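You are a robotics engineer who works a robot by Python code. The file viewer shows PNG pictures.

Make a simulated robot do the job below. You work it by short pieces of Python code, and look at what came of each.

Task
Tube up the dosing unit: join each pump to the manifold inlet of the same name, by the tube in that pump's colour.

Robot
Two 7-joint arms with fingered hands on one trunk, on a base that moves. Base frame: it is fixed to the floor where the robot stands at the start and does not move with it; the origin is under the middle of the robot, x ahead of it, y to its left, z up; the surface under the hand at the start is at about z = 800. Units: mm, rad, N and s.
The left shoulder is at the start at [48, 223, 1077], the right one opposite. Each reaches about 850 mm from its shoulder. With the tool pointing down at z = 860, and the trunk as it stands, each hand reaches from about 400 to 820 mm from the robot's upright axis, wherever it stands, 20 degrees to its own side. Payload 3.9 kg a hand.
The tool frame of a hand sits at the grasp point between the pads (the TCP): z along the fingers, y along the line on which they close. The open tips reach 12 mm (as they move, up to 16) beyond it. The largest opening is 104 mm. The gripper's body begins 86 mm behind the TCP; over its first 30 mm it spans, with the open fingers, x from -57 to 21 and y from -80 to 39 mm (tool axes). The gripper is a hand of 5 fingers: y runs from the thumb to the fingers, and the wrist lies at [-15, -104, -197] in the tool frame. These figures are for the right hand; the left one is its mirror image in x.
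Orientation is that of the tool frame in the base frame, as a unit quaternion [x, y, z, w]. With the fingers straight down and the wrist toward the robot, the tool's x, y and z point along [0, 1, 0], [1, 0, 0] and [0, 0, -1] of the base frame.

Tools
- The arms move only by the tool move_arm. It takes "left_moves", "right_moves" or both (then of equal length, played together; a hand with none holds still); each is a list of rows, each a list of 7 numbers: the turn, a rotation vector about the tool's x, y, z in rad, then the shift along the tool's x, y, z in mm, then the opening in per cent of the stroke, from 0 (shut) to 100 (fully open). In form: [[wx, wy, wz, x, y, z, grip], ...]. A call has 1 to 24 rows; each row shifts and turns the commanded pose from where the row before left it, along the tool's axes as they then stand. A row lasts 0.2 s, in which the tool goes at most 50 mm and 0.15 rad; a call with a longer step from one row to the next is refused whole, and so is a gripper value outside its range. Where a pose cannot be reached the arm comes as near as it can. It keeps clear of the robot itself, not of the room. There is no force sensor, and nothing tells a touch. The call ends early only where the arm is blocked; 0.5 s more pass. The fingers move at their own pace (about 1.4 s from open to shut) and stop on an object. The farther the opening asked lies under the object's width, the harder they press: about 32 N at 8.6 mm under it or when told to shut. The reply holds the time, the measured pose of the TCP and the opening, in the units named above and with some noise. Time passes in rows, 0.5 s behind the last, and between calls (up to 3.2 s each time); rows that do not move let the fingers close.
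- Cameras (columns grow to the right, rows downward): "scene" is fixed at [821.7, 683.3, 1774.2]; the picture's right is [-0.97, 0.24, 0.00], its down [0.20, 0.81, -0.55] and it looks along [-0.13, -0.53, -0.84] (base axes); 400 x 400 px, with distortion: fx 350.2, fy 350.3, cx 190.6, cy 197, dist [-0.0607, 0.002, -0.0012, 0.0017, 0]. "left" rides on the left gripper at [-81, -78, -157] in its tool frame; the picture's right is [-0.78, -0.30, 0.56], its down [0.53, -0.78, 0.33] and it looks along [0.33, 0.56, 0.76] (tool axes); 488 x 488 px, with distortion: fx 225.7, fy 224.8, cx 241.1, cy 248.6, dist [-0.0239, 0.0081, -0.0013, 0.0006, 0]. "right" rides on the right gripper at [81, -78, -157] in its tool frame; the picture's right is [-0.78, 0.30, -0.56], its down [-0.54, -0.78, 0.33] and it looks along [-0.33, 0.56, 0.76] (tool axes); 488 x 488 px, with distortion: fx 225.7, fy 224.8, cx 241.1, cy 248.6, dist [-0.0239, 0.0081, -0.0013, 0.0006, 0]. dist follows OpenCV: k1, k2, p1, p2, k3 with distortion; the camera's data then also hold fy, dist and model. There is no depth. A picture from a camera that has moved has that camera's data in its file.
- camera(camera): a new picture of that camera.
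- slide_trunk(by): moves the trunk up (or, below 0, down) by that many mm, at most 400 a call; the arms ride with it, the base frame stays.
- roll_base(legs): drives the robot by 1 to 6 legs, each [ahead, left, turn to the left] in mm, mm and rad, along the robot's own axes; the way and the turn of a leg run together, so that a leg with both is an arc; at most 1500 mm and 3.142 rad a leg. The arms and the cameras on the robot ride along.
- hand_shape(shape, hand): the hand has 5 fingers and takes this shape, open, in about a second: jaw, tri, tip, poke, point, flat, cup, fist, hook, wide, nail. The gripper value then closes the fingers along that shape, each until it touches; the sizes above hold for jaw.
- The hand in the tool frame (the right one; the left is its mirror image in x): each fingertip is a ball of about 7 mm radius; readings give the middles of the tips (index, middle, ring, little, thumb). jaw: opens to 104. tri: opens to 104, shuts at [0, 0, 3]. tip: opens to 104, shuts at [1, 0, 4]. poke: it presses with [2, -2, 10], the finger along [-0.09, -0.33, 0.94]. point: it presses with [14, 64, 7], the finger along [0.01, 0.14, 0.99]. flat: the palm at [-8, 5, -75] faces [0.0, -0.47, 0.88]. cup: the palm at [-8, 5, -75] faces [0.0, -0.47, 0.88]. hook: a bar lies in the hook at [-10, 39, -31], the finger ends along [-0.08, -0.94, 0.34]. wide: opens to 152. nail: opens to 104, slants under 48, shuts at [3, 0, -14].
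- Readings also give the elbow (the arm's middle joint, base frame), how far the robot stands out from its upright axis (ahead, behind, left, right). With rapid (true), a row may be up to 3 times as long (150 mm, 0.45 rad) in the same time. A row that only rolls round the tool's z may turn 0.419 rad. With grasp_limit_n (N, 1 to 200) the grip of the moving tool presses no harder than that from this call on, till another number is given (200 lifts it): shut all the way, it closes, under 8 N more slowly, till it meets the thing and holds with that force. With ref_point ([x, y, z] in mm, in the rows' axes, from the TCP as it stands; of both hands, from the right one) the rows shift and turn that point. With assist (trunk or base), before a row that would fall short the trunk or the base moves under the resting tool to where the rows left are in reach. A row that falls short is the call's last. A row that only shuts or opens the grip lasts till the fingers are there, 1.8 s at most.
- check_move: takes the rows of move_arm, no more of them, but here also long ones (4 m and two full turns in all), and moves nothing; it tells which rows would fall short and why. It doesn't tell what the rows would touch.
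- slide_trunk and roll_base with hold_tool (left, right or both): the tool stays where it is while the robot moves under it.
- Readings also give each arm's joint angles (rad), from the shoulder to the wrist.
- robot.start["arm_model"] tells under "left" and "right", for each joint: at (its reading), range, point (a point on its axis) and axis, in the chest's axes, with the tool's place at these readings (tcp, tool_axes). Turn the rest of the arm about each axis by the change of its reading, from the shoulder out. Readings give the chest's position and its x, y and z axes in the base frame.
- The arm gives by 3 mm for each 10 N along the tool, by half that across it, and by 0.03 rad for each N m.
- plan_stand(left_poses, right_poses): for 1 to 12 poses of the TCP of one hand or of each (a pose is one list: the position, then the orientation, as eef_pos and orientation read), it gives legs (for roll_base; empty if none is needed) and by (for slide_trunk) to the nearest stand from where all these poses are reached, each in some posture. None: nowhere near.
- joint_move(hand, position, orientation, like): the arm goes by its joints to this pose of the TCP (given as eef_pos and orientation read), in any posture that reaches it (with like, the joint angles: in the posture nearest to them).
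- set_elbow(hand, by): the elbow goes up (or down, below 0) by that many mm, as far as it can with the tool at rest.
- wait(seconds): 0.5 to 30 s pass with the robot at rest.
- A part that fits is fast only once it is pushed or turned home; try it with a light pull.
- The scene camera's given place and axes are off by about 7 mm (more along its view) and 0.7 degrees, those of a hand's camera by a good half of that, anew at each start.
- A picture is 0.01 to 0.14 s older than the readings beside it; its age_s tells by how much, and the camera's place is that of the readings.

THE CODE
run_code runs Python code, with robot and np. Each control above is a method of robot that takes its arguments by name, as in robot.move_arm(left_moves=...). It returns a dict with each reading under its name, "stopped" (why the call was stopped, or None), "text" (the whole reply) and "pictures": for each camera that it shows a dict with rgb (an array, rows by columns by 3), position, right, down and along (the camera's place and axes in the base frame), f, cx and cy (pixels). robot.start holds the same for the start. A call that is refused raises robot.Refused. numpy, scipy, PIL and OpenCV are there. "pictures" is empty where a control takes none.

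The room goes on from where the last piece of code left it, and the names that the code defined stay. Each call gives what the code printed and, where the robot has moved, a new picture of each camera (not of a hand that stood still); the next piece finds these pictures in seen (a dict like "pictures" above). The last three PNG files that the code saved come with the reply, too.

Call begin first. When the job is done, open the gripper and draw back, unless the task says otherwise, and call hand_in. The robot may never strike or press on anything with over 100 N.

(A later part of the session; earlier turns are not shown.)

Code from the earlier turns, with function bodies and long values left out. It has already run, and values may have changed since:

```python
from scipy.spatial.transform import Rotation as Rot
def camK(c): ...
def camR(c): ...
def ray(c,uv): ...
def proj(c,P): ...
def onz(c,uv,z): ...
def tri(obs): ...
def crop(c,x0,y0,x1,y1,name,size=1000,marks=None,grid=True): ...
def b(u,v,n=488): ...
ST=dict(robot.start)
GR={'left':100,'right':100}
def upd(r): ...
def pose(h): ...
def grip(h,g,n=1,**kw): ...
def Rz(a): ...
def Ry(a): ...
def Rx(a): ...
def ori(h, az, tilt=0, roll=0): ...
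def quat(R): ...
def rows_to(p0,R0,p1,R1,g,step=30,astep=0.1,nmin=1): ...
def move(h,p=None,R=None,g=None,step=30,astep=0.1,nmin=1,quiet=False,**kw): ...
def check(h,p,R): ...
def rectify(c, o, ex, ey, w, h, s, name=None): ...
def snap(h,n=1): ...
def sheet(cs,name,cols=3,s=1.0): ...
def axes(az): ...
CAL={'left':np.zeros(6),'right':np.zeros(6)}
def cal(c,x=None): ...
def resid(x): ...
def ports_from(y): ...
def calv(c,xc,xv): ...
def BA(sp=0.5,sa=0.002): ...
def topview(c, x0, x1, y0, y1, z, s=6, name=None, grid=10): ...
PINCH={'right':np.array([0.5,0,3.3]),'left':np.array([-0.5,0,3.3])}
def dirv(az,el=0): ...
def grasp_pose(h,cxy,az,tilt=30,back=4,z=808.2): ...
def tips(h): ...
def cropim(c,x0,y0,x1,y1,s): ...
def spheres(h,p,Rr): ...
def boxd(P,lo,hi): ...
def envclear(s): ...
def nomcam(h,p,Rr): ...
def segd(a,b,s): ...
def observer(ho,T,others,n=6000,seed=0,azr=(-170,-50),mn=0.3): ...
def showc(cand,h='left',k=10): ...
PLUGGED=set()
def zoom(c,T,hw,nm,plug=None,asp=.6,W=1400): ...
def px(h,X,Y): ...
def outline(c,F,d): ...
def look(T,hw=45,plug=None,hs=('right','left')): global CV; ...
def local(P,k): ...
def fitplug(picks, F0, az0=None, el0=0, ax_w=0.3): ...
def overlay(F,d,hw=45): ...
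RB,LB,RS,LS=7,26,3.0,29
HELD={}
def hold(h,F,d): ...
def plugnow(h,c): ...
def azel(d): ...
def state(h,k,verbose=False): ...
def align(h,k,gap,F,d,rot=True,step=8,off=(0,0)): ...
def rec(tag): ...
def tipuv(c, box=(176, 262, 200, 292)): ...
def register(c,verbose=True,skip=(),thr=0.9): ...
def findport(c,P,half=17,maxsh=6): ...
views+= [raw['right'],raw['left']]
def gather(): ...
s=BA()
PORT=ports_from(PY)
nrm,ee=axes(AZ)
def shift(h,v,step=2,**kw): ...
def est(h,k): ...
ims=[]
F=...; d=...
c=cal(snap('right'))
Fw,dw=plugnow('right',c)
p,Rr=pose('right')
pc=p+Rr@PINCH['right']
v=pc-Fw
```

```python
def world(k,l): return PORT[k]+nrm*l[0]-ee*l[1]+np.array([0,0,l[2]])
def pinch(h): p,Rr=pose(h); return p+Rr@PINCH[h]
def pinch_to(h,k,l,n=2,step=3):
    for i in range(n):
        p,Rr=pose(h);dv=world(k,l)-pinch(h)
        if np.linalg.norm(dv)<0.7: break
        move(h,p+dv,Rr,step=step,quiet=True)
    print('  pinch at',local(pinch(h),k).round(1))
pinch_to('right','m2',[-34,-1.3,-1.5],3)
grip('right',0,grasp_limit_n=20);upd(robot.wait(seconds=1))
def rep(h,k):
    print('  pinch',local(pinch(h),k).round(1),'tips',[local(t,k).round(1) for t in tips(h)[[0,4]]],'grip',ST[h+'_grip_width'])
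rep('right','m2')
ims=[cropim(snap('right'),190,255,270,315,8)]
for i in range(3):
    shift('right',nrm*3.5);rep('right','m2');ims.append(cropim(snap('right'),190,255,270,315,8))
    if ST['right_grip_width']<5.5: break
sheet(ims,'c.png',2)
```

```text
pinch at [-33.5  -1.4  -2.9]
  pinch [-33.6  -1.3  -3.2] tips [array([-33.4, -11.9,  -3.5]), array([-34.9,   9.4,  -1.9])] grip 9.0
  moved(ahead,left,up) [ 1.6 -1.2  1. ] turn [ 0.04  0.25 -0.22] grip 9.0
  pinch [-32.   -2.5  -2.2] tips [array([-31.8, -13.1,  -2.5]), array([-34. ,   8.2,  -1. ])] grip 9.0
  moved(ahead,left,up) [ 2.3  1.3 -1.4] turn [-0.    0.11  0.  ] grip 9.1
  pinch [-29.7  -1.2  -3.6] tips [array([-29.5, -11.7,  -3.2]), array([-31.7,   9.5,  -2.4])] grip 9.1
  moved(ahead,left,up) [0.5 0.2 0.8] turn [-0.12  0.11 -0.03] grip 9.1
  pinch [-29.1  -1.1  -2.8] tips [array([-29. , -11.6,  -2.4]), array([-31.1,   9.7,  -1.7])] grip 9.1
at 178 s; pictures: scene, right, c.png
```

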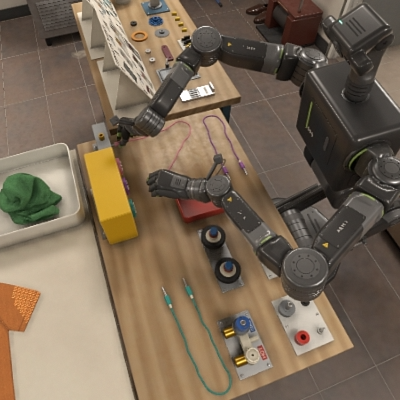

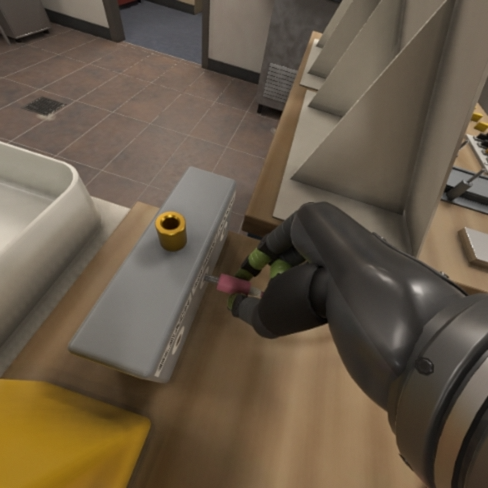

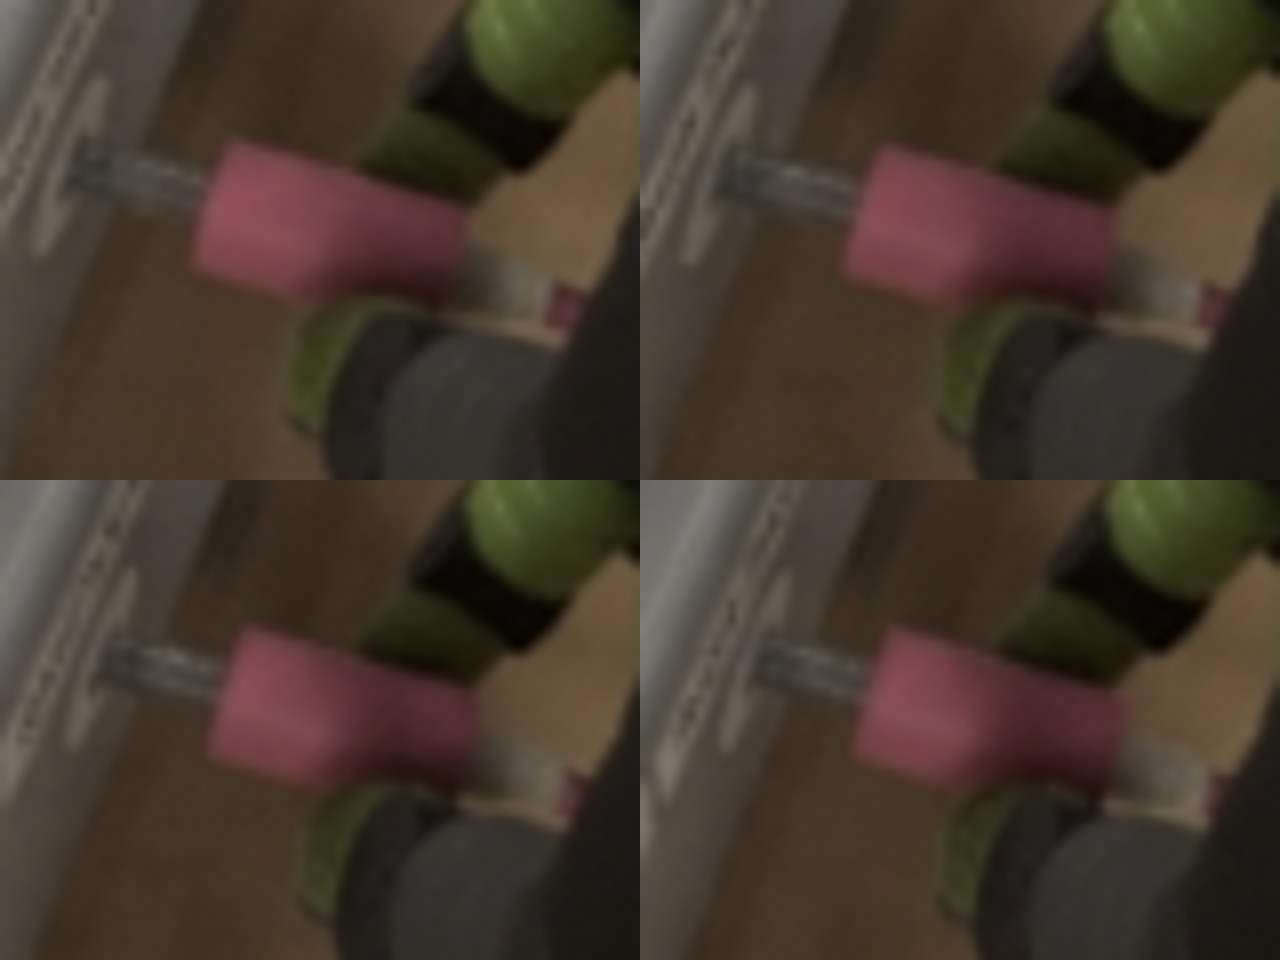

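```python
r=upd(robot.wait(seconds=1));rep('right','m2');print(r['text'])
look(PORT['m2']-nrm*22,40,(PORT['m2']-nrm*12,nrm))
```

```text
pinch [-28.8  -0.9  -3.3] tips [array([-28.7, -11.4,  -2.9]), array([-30.8,   9.8,  -2.2])] grip 9.1
time_s: 179.2
left_eef_pos: [774.3, 76.7, 904.1]
left_orientation: [0.81, 0.496, 0.082, 0.304]
left_grip_width: 29.2
left_shape: tip
left_fingertips: [[-0.2, 22.8, 4.2], [8.6, -3.4, -46.9], [24.7, -7.7, -55.5], [35.7, -8.3, -61.8], [0.4, -23.7, 4.1]]
left_joint angles: [1.6, 0.586, -1.696, 1.871, 0.15, -0.721, 1.628]
left_elbow: [517.8, 486.2, 1048.9]
right_eef_pos: [860.2, -179.7, 840.8]
right_orientation: [0.973, 0.033, 0.227, -0.008]
right_grip_width: 9.1
right_shape: tip
right_fingertips: [[1.0, 10.5, 3.1], [-8.8, -2.4, -59.2], [-24.6, -5.4, -64.3], [-36.5, -5.2, -69.4], [-1.0, -10.7, 1.3]]
right_joint angles: [1.838, 0.492, -2.037, 1.312, -2.11, 1.422, -0.532]
right_elbow: [527.2, -261.2, 1111.1]
trunk travel left (down, up): [-198.0, 194.0]
robot x, y, heading: [192.2, 95.1, 0.001]
stands out: [686.0, 415.0, 453.0, 442.0]
chest position: [196.0, 98.2, 1084.2]
chest axes: [[0.9914, -0.0015, -0.1309], [0.0015, 1.0, 0.0], [0.1309, -0.0002, 0.9914]]
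right {'m1': 0.9, 'm2': 0.79, 'm3': 0.9} corr [-0.2 -2.7 -0.3 -0.2 -0.1 -0.3] res 0.06
left {'det': 0.28, 'ble': 0.99, 'sof': 0.99, 'm1': 0.98, 'm2': 0.8, 'm3': 0.48} corr [-0.4  0.1 -0.5  0.3 -0.4  0. ] res 0.06
at 179 s; pictures: scene, a.png, b.png
```

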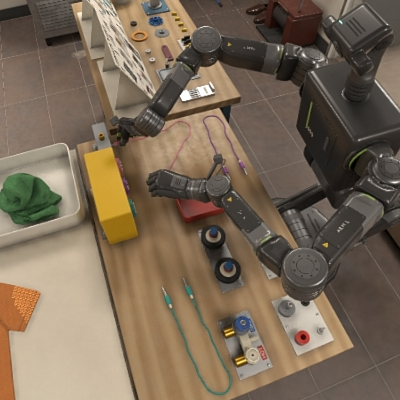

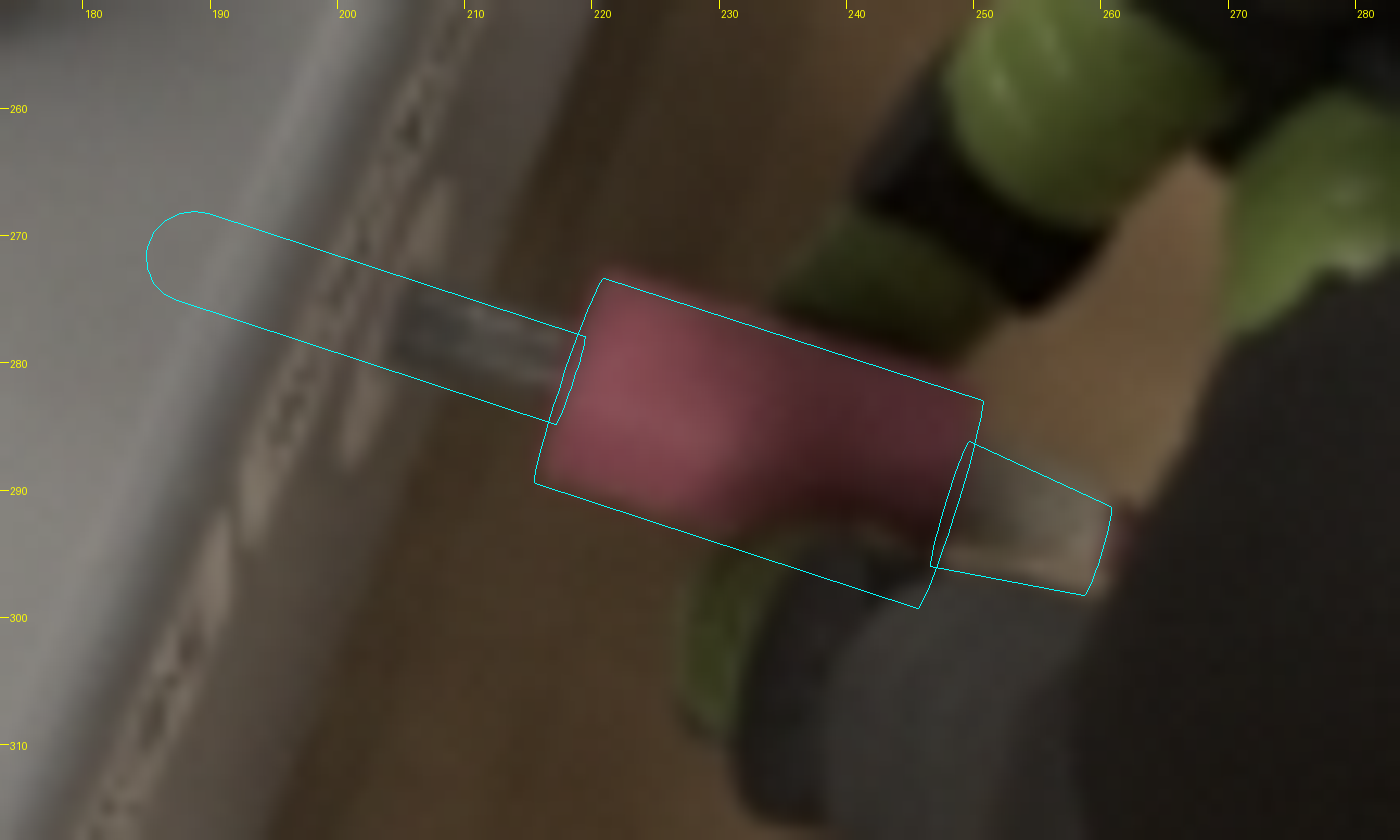

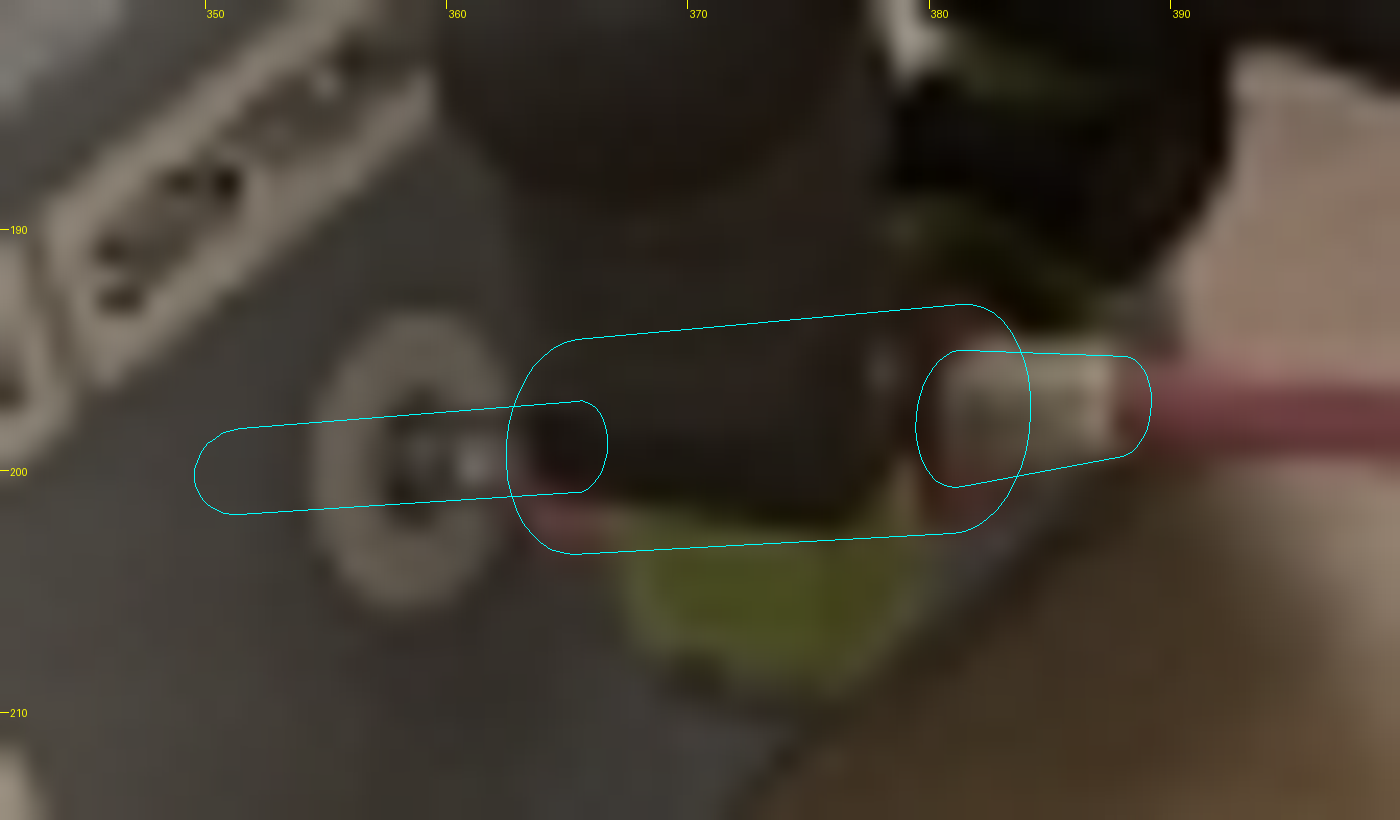

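```python
def rel(h,steps,**kw):
    # steps: list of (ahead,left,up) increments of the commanded pose
    p,Rr=pose(h)
    rows=[[0,0,0,*(Rr.T@(nrm*a-ee*l+np.array([0,0,u]))).tolist(),GR[h]] for a,l,u in steps]
    return upd(robot.move_arm(**{h+'_moves':rows},**kw))
ims=[]
for nm,st in [('up',[(0,0,1),(0,0,1)]),('left',[(0,1,0),(0,1,0)]),('right',[(0,-2,0),(0,-2,0)]),('mid',[(0,2,0)])]:
    rel('right',st);print(nm);rep('right','m2');ims.append(cropim(snap('right'),190,255,270,315,8))
sheet(ims,'c.png',2)
```

```text
up
  pinch [-28.3  -1.8  -3.6] tips [array([-28.2, -12.3,  -3.2]), array([-30.3,   9. ,  -2.5])] grip 8.7
left
  pinch [-28.3  -1.3  -3.6] tips [array([-28.2, -11.7,  -4. ]), array([-28.9,   9.9,  -2.6])] grip 8.8
right
  pinch [-28.1  -2.   -3.6] tips [array([-28.1, -12.6,  -3. ]), array([-29.9,   9.4,  -3.4])] grip 8.7
mid
  pinch [-28.2  -2.   -3.6] tips [array([-28.2, -12.6,  -3.1]), array([-29. ,   9.2,  -3.1])] grip 8.7
at 181 s; pictures: scene, c.png
```

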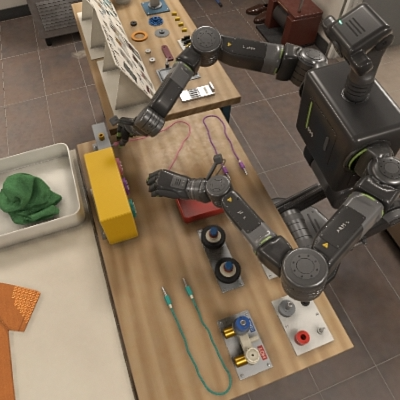

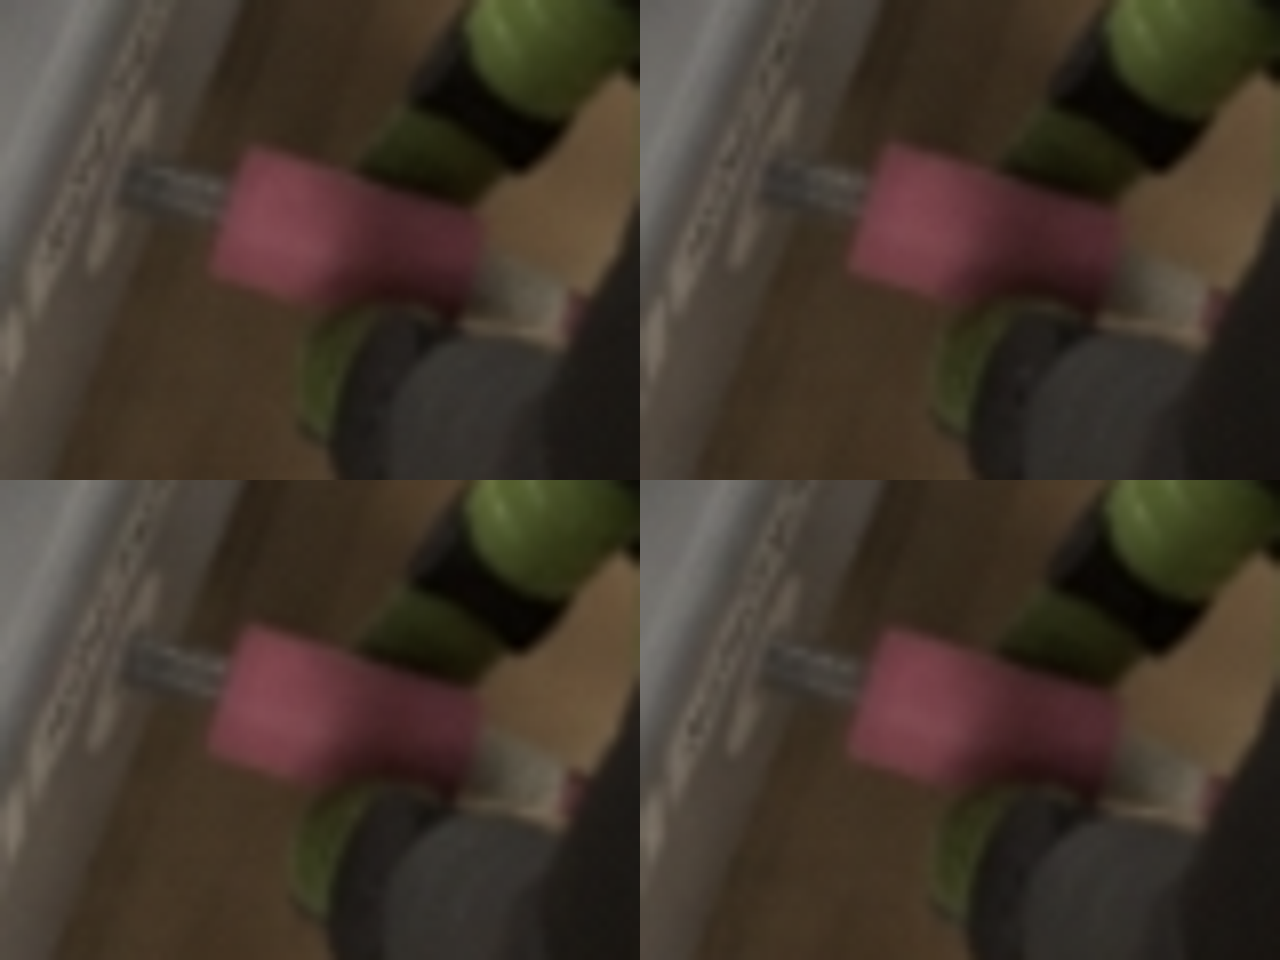

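```python
ims=[]
for i in range(4):
    rel('right',[(1,0,0)]*3);rep('right','m2');ims.append(cropim(snap('right'),190,255,270,315,8))
    if ST['right_grip_width']<5.5 or local(pinch('right'),'m2')[0]>-17: break
sheet(ims,'c.png',2)
```

```text
pinch [-28.2  -1.5  -3.3] tips [array([-28.1, -12.1,  -2.7]), array([-29. ,   9.7,  -2.8])] grip 9.0
  pinch [-22.7  -1.   -2.1] tips [array([-22.7, -11.6,  -1.6]), array([-26.5,   9.9,  -2.7])] grip 8.0
  pinch [-21.4  -1.9  -2. ] tips [array([-21.4, -12.5,  -1.4]), array([-26.2,   9.2,  -2.8])] grip 7.9
  pinch [-17.8  -1.2  -3.7] tips [array([-17.8, -11.8,  -3.1]), array([-22.1,   8.5,  -4. ])] grip 7.9
at 185 s; pictures: scene, right, c.png
```

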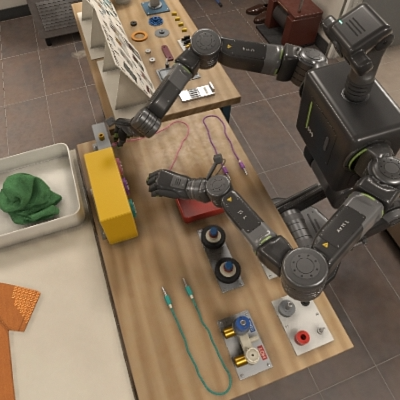

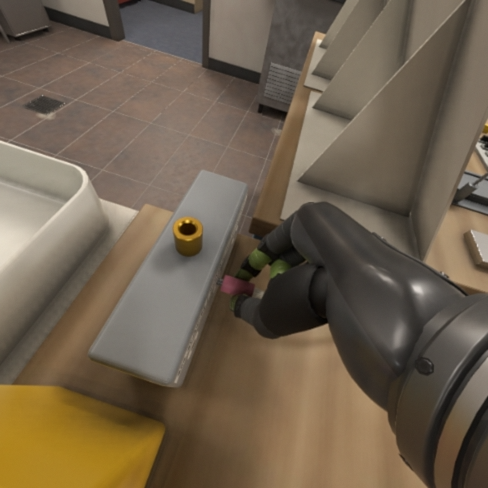

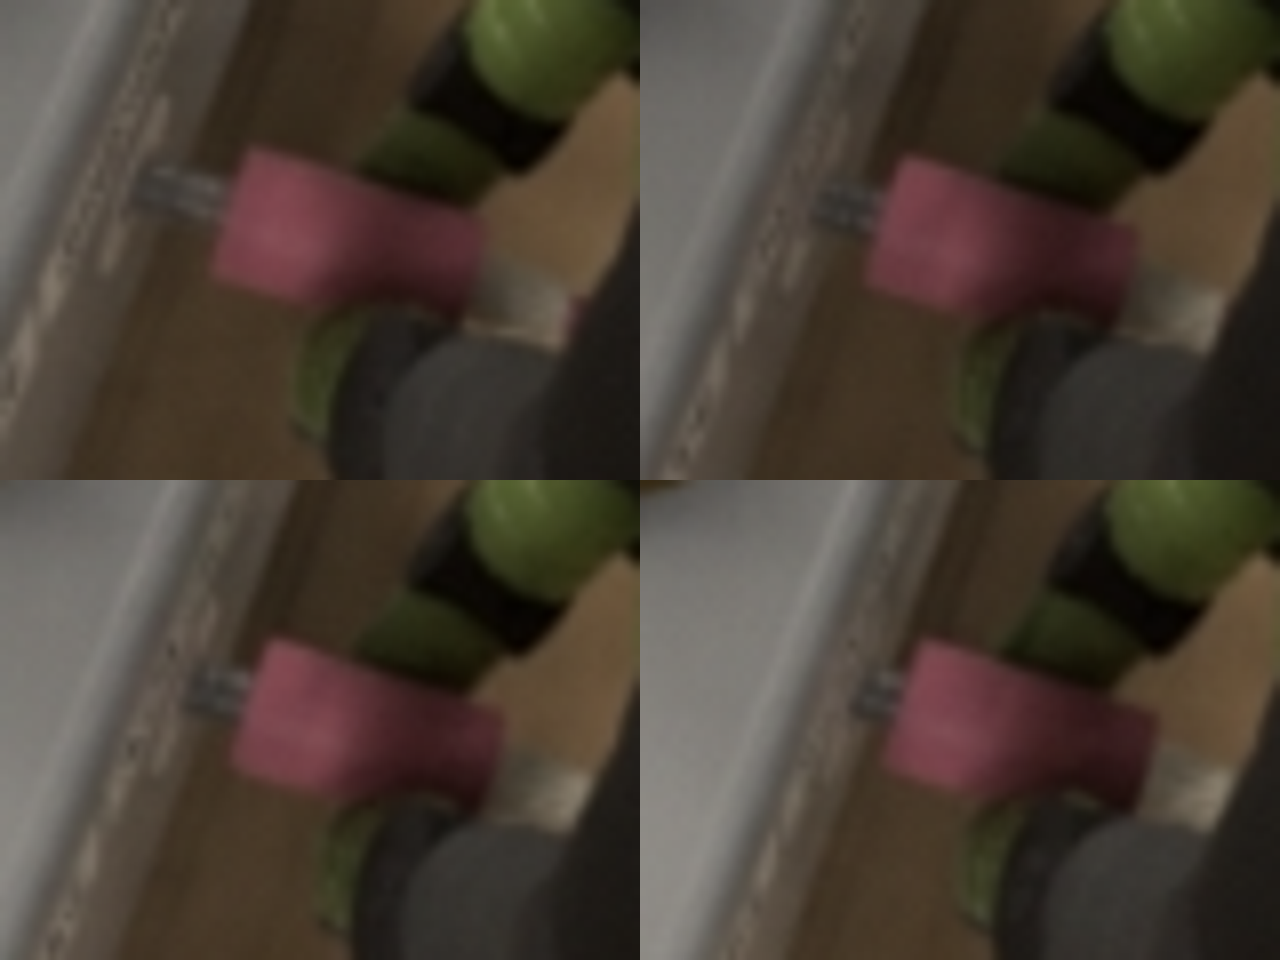

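```python
rel('right',[(-1.5,0,0)]*4);rep('right','m2')
grip('right',24);rep('right','m2')
pinch_to('right','m2',[-38,-1.0,-0.5],3,step=5)
look(PORT['m2']-nrm*22,40,(PORT['m2']-nrm*5.5,nrm))
```

```text
pinch [-18.7  -0.9  -4.6] tips [array([-18.6, -11.5,  -4.1]), array([-22.1,   9.7,  -4.8])] grip 7.9
  pinch [-17.9  -2.5   0.6] tips [array([-18.5, -20.9,  -0.1]), array([-18.6,  18.4,   0.9])] grip 24.3
  pinch at [-38.2  -0.8  -0.4]
right {'m1': 0.92, 'm2': 0.69, 'm3': 0.94} corr [ 0.6 -0.7 -0.3 -0.3 -0.1  0.6] res 0.08
left {'det': 0.27, 'ble': 0.99, 'sof': 0.99, 'm1': 0.97, 'm2': 0.63, 'm3': 0.3} corr [-0.6  0.1 -0.4  0.5 -0.4  0.2] res 0.08
at 189 s; pictures: scene, right, a.png, b.png
```

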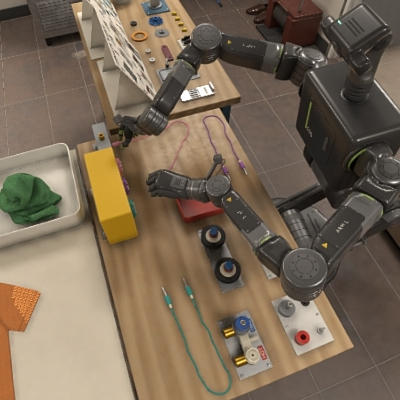

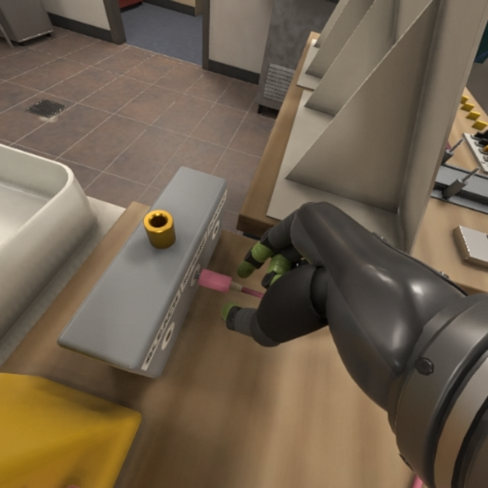

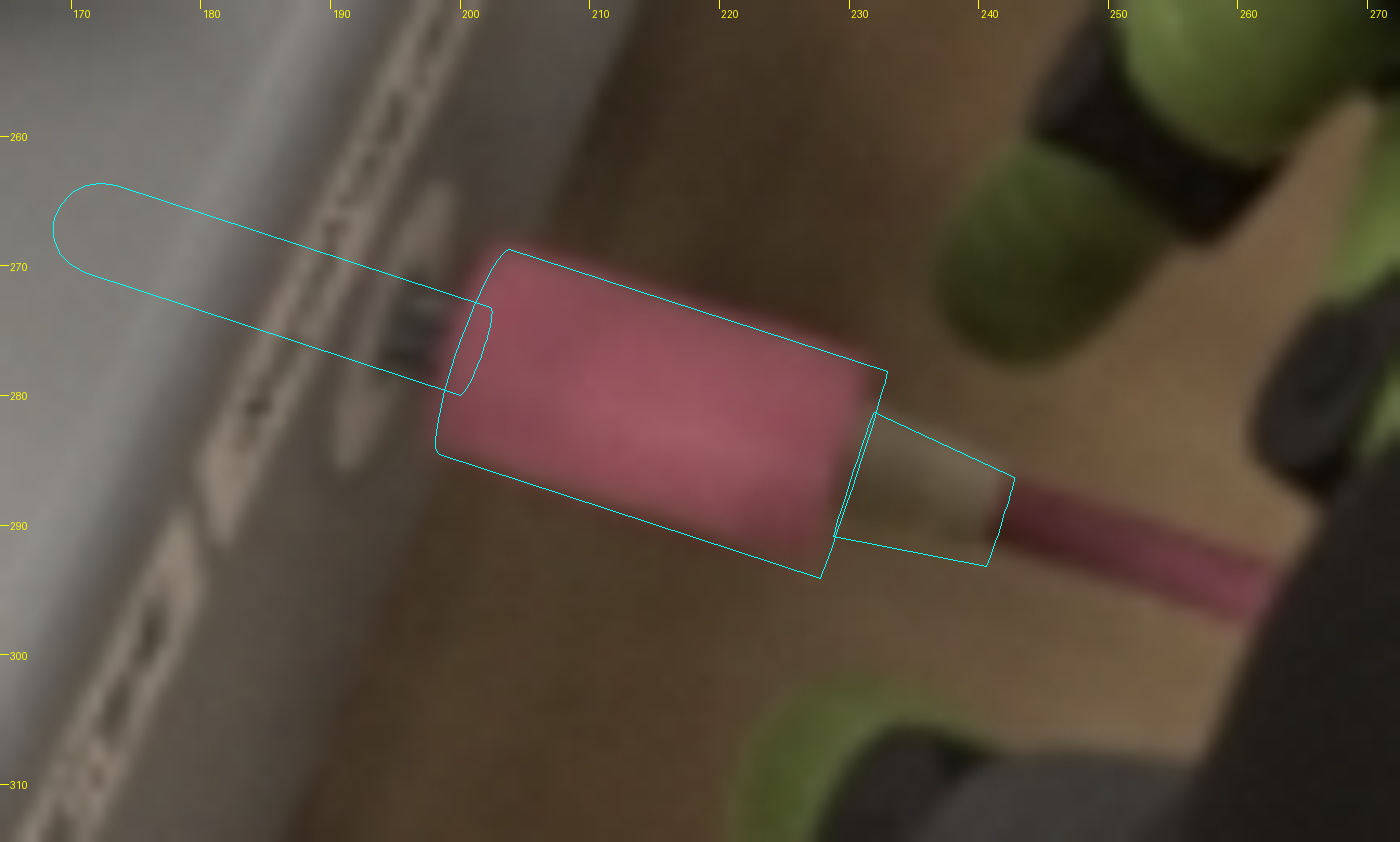

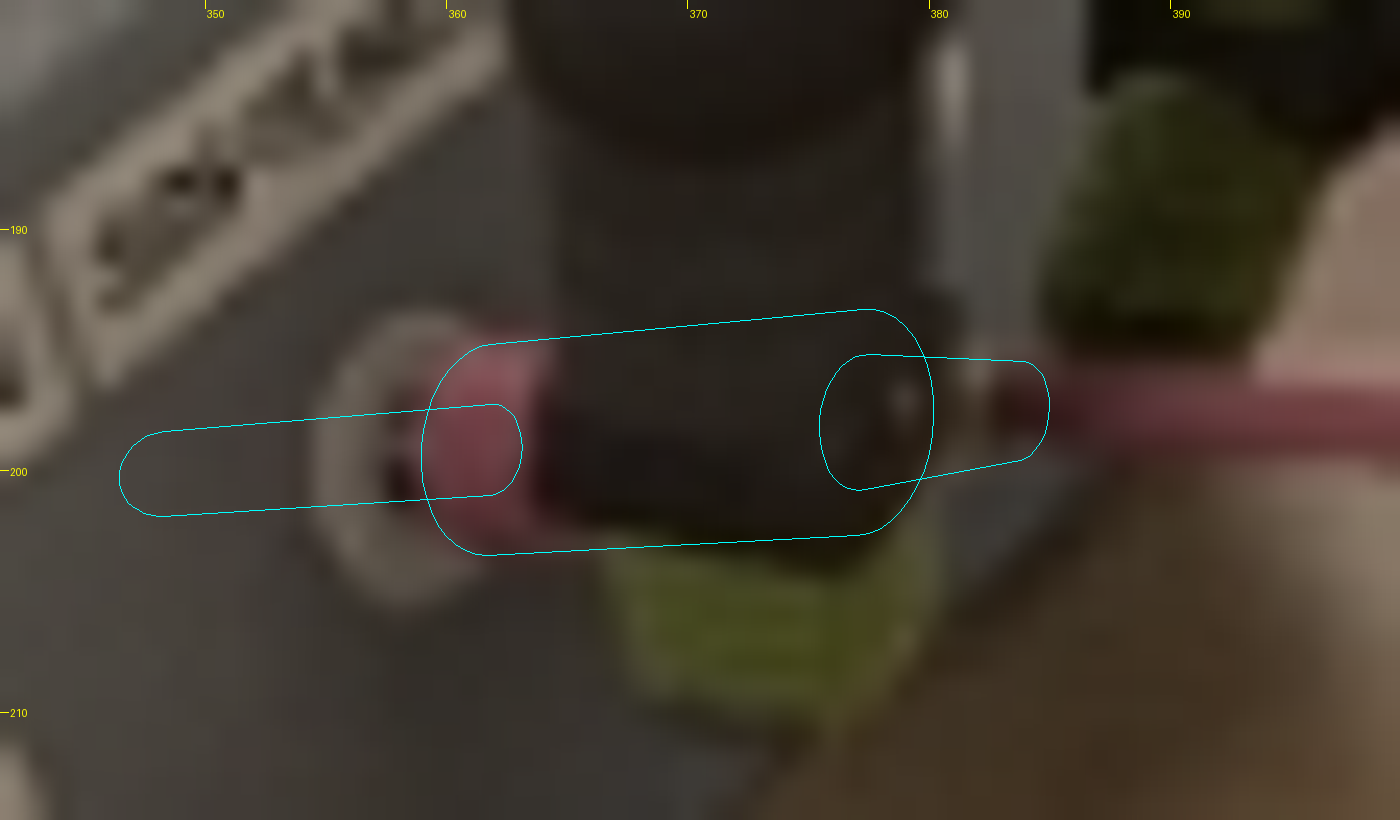

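```python
grip('right',0,grasp_limit_n=14);upd(robot.wait(seconds=0.5));rep('right','m2')
ims=[cropim(snap('right'),190,255,270,315,6)]
for i in range(5):
    rel('right',[(1,0,0)]*3);rep('right','m2');ims.append(cropim(snap('right'),190,255,270,315,6))
    if local(pinch('right'),'m2')[0]>-26: break
sheet(ims,'c.png',3)
```

```text
pinch [-37.9  -1.2  -2.1] tips [array([-37.4,  -6. ,  -2.2]), array([-38.8,   8.2,  -1.8])] grip 0.1
  pinch [-36.9  -0.5  -1.7] tips [array([-36.4,  -5.3,  -1.8]), array([-37.8,   8.9,  -1.5])] grip 0.1
  pinch [-35.6  -2.   -2. ] tips [array([-35. ,  -6.8,  -2.1]), array([-37.1,   7.3,  -2.1])] grip 0.1
  pinch [-33.1  -2.1  -2.1] tips [array([-32.5,  -6.9,  -2.2]), array([-35.6,   6.8,  -2.2])] grip 0.1
  pinch [-30.6  -1.5  -1.3] tips [array([-30.1,  -6.4,  -1.5]), array([-33.1,   7.4,  -1.4])] grip 0.1
  pinch [-29.9  -1.9  -1.4] tips [array([-29.4,  -6.7,  -1.6]), array([-33.1,   6.8,  -2. ])] grip 0.1
at 196 s; pictures: scene, right, c.png
```

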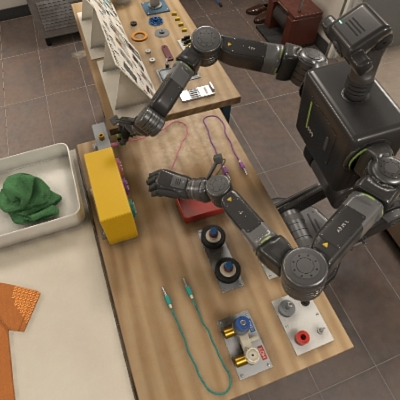

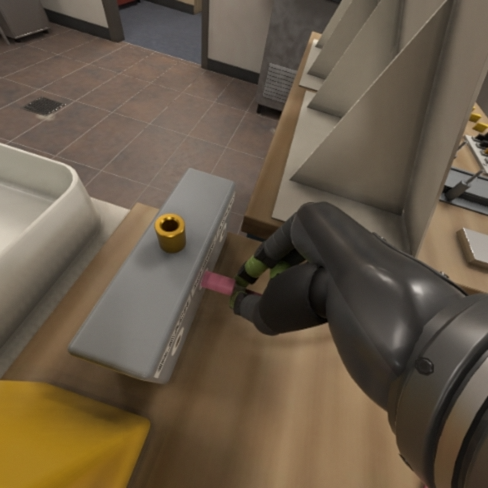

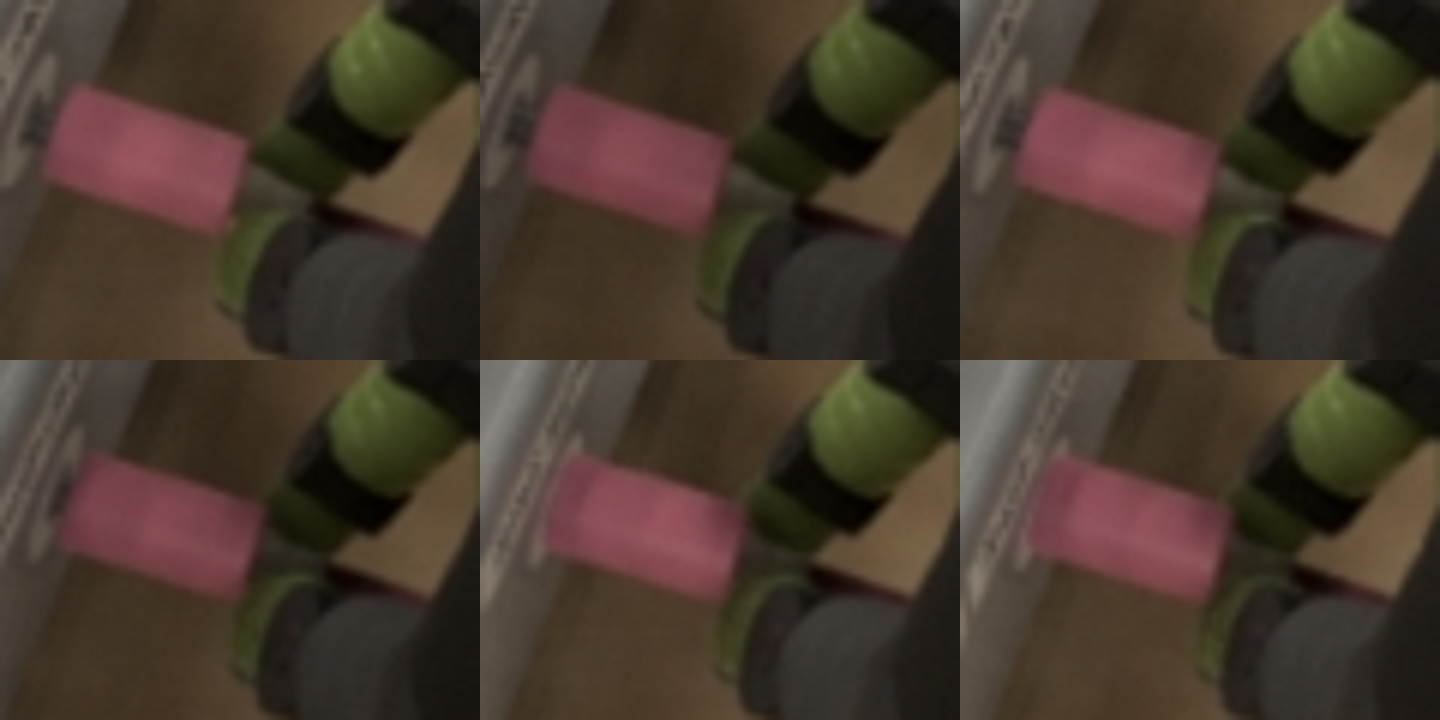

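```python
rel('right',[(-1.5,0,0)]*4);rep('right','m2')
grip('right',0,3,grasp_limit_n=3)
rel('right',[(-1.5,0,0)]*5);rep('right','m2')
grip('right',24,grasp_limit_n=12)
shift('right',-nrm*12+[0,0,30],step=8)
PLUGGED.add('m2')
look(PORT['m2']-nrm*18,40,(PORT['m2'],nrm))
```

```text
pinch [-30.3  -1.7  -1.7] tips [array([-29.8,  -6.5,  -1.8]), array([-33.2,   6.8,  -1.4])] grip 0.1
  pinch [-33.7  -2.1  -0.5] tips [array([-32.7,  -8.1,  -1.2]), array([-34.1,   8.1,  -1. ])] grip 0.1
  moved(ahead,left,up) [-10.5   0.7  30.2] turn [0. 0. 0.] grip 25.4
right {'m1': 0.96, 'm3': 0.94} corr [-0.7 -0.5 -0.7 -0.3 -0.3  0.9] res 0.13
left {'det': 0.24, 'ble': 0.99, 'sof': 0.99, 'm1': 0.98, 'm3': 0.13} corr [-0.3 -0.5  0.5  1.5  0.3  0.4] res 0.11
at 201 s; pictures: scene, right, a.png, b.png
```

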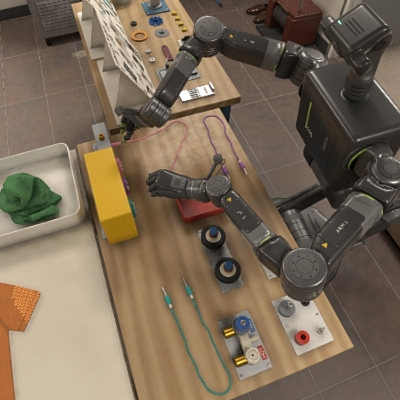

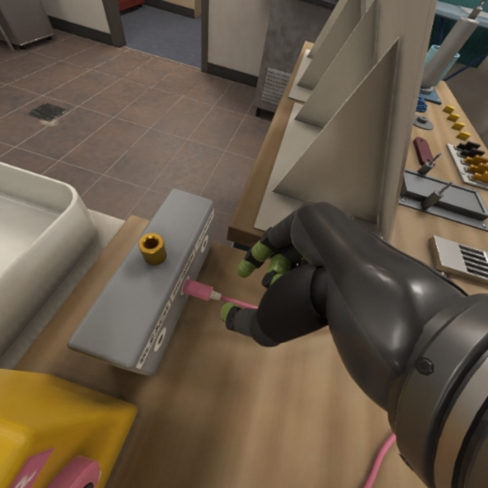

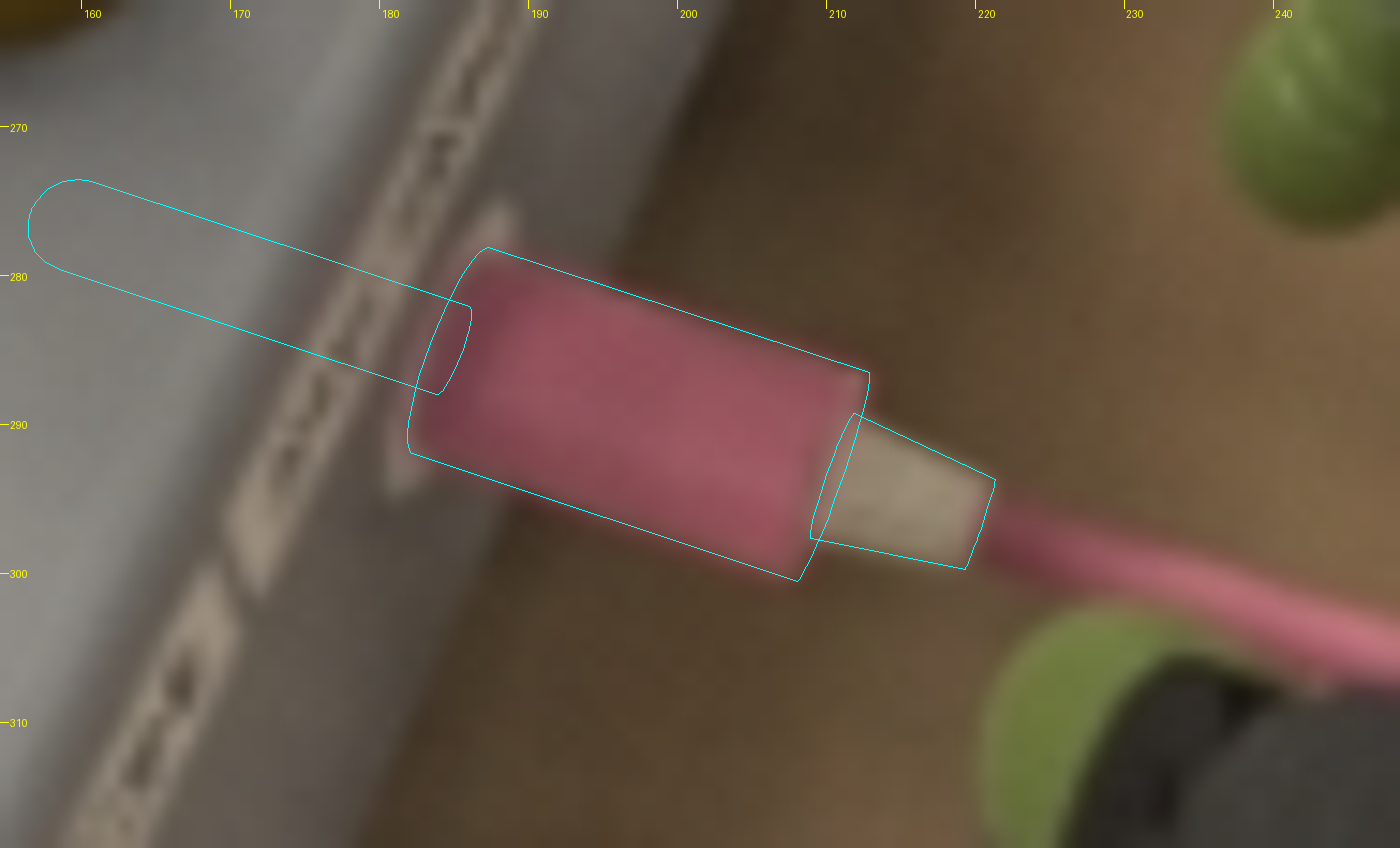

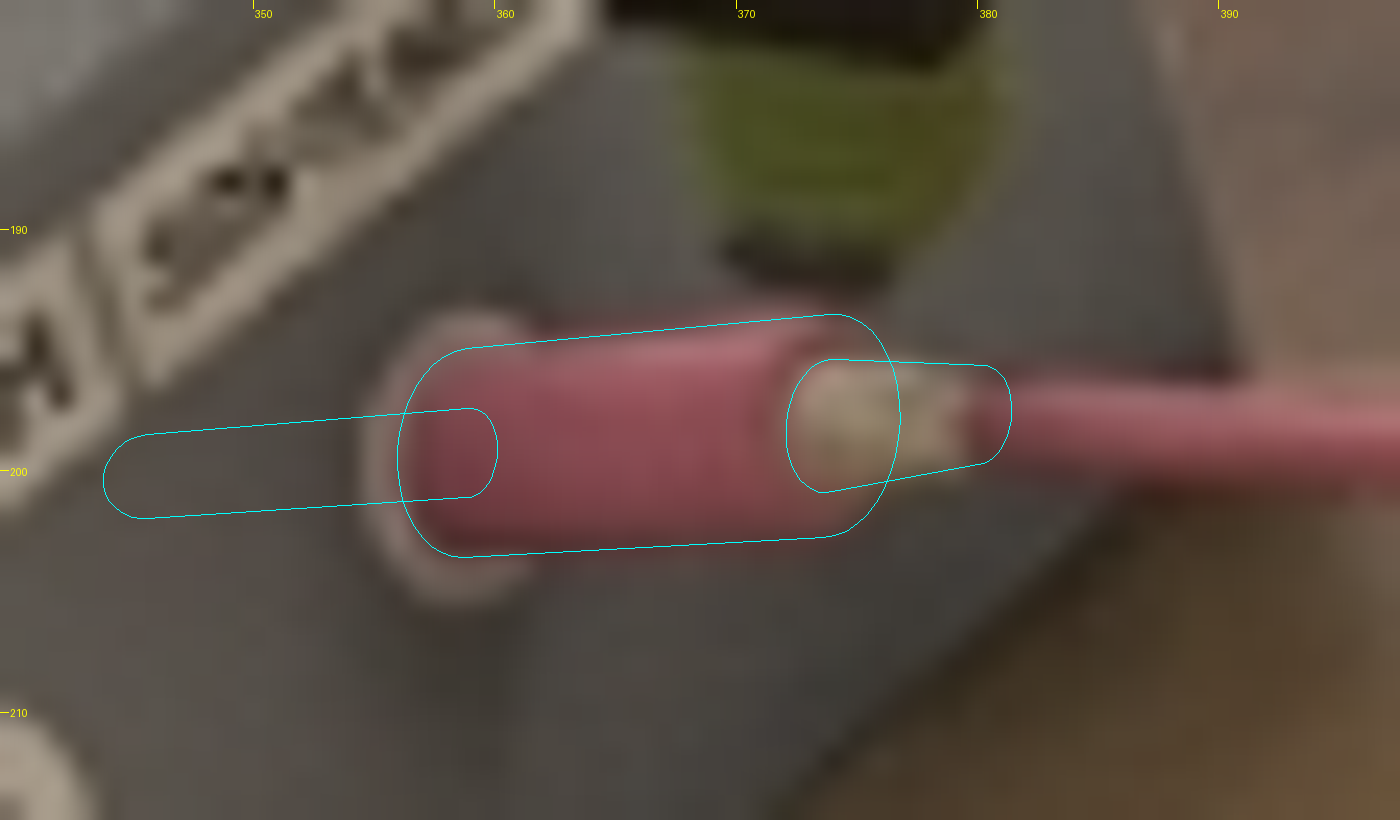

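```python
move('left',[765,150,950],ori('left',-110,15,-30))
shift('right',-nrm*40+[0,0,40],step=20)
move('right',[760,-130,930],ori('right',20,30,0))
cr=register(snap('right'));cl=register(snap('left'))
sheet([topview(c,660,850,-140,30,806,4) for c in (cr,cl)],'a.png',2)
```

```text
left at [764.7 149.3 951.5] err [-0.3 -0.7  1.5] ang 0.22 grip 29.2
  moved(ahead,left,up) [-42.4  -0.9  40. ] turn [0. 0. 0.] grip 25.4
right at [ 759.9 -130.2  930.8] err [-0.1 -0.2  0.8] ang 0.33 grip 25.4
right {'ble': 0.99, 'sof': 0.98, 'm1': 0.99, 'm3': 0.96} corr [ 0.8 -0.3  0.2 -0.2  0.5  1.6] res 0.06
left {'det': 0.74, 'ble': 0.99, 'sof': 0.99, 'm1': 0.99, 'm3': 0.98} corr [-1.  -0.6  0.   1.2 -0.4  1.9] res 0.05
at 205 s; pictures: scene, right, left, a.png
```

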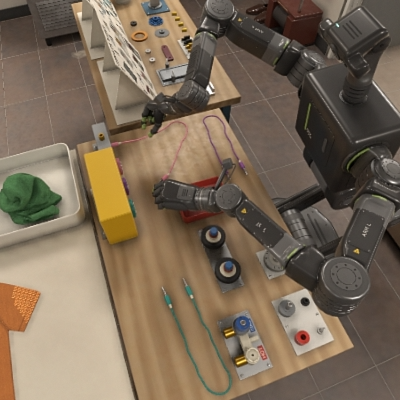

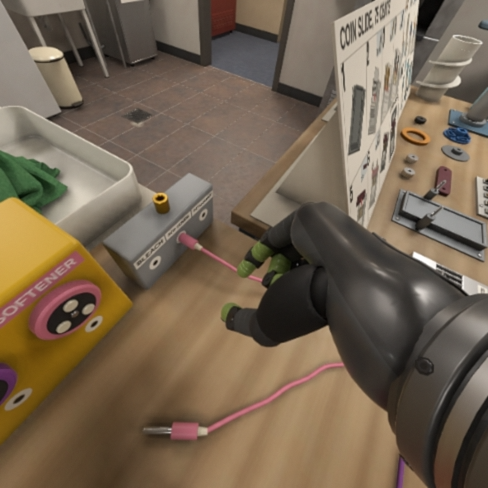

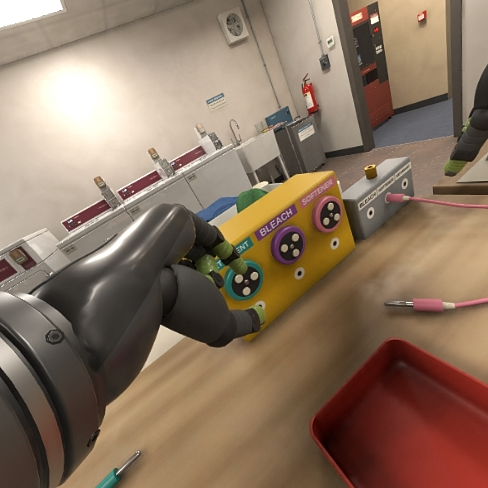

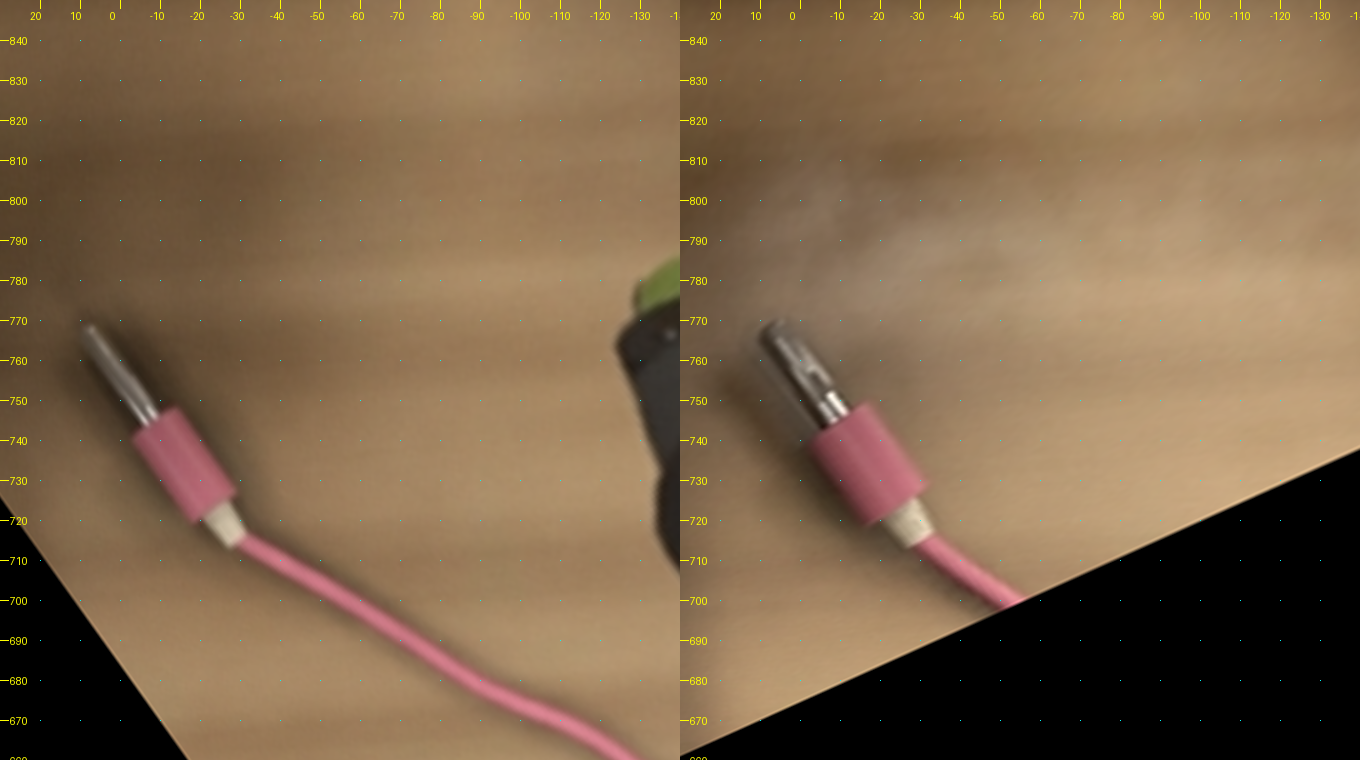

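```python
VC=[calv(c,CAL[c['h']],s.x[20+6*i:26+6*i]) for i,c in enumerate(views)]
sheet([topview(c,520,760,-30,170,z,2.4,grid=20) for z in (830,840) for c in (VC[2],VC[8],VC[9])],'a.png',3)
```

```text
at 205 s; pictures: a.png
```

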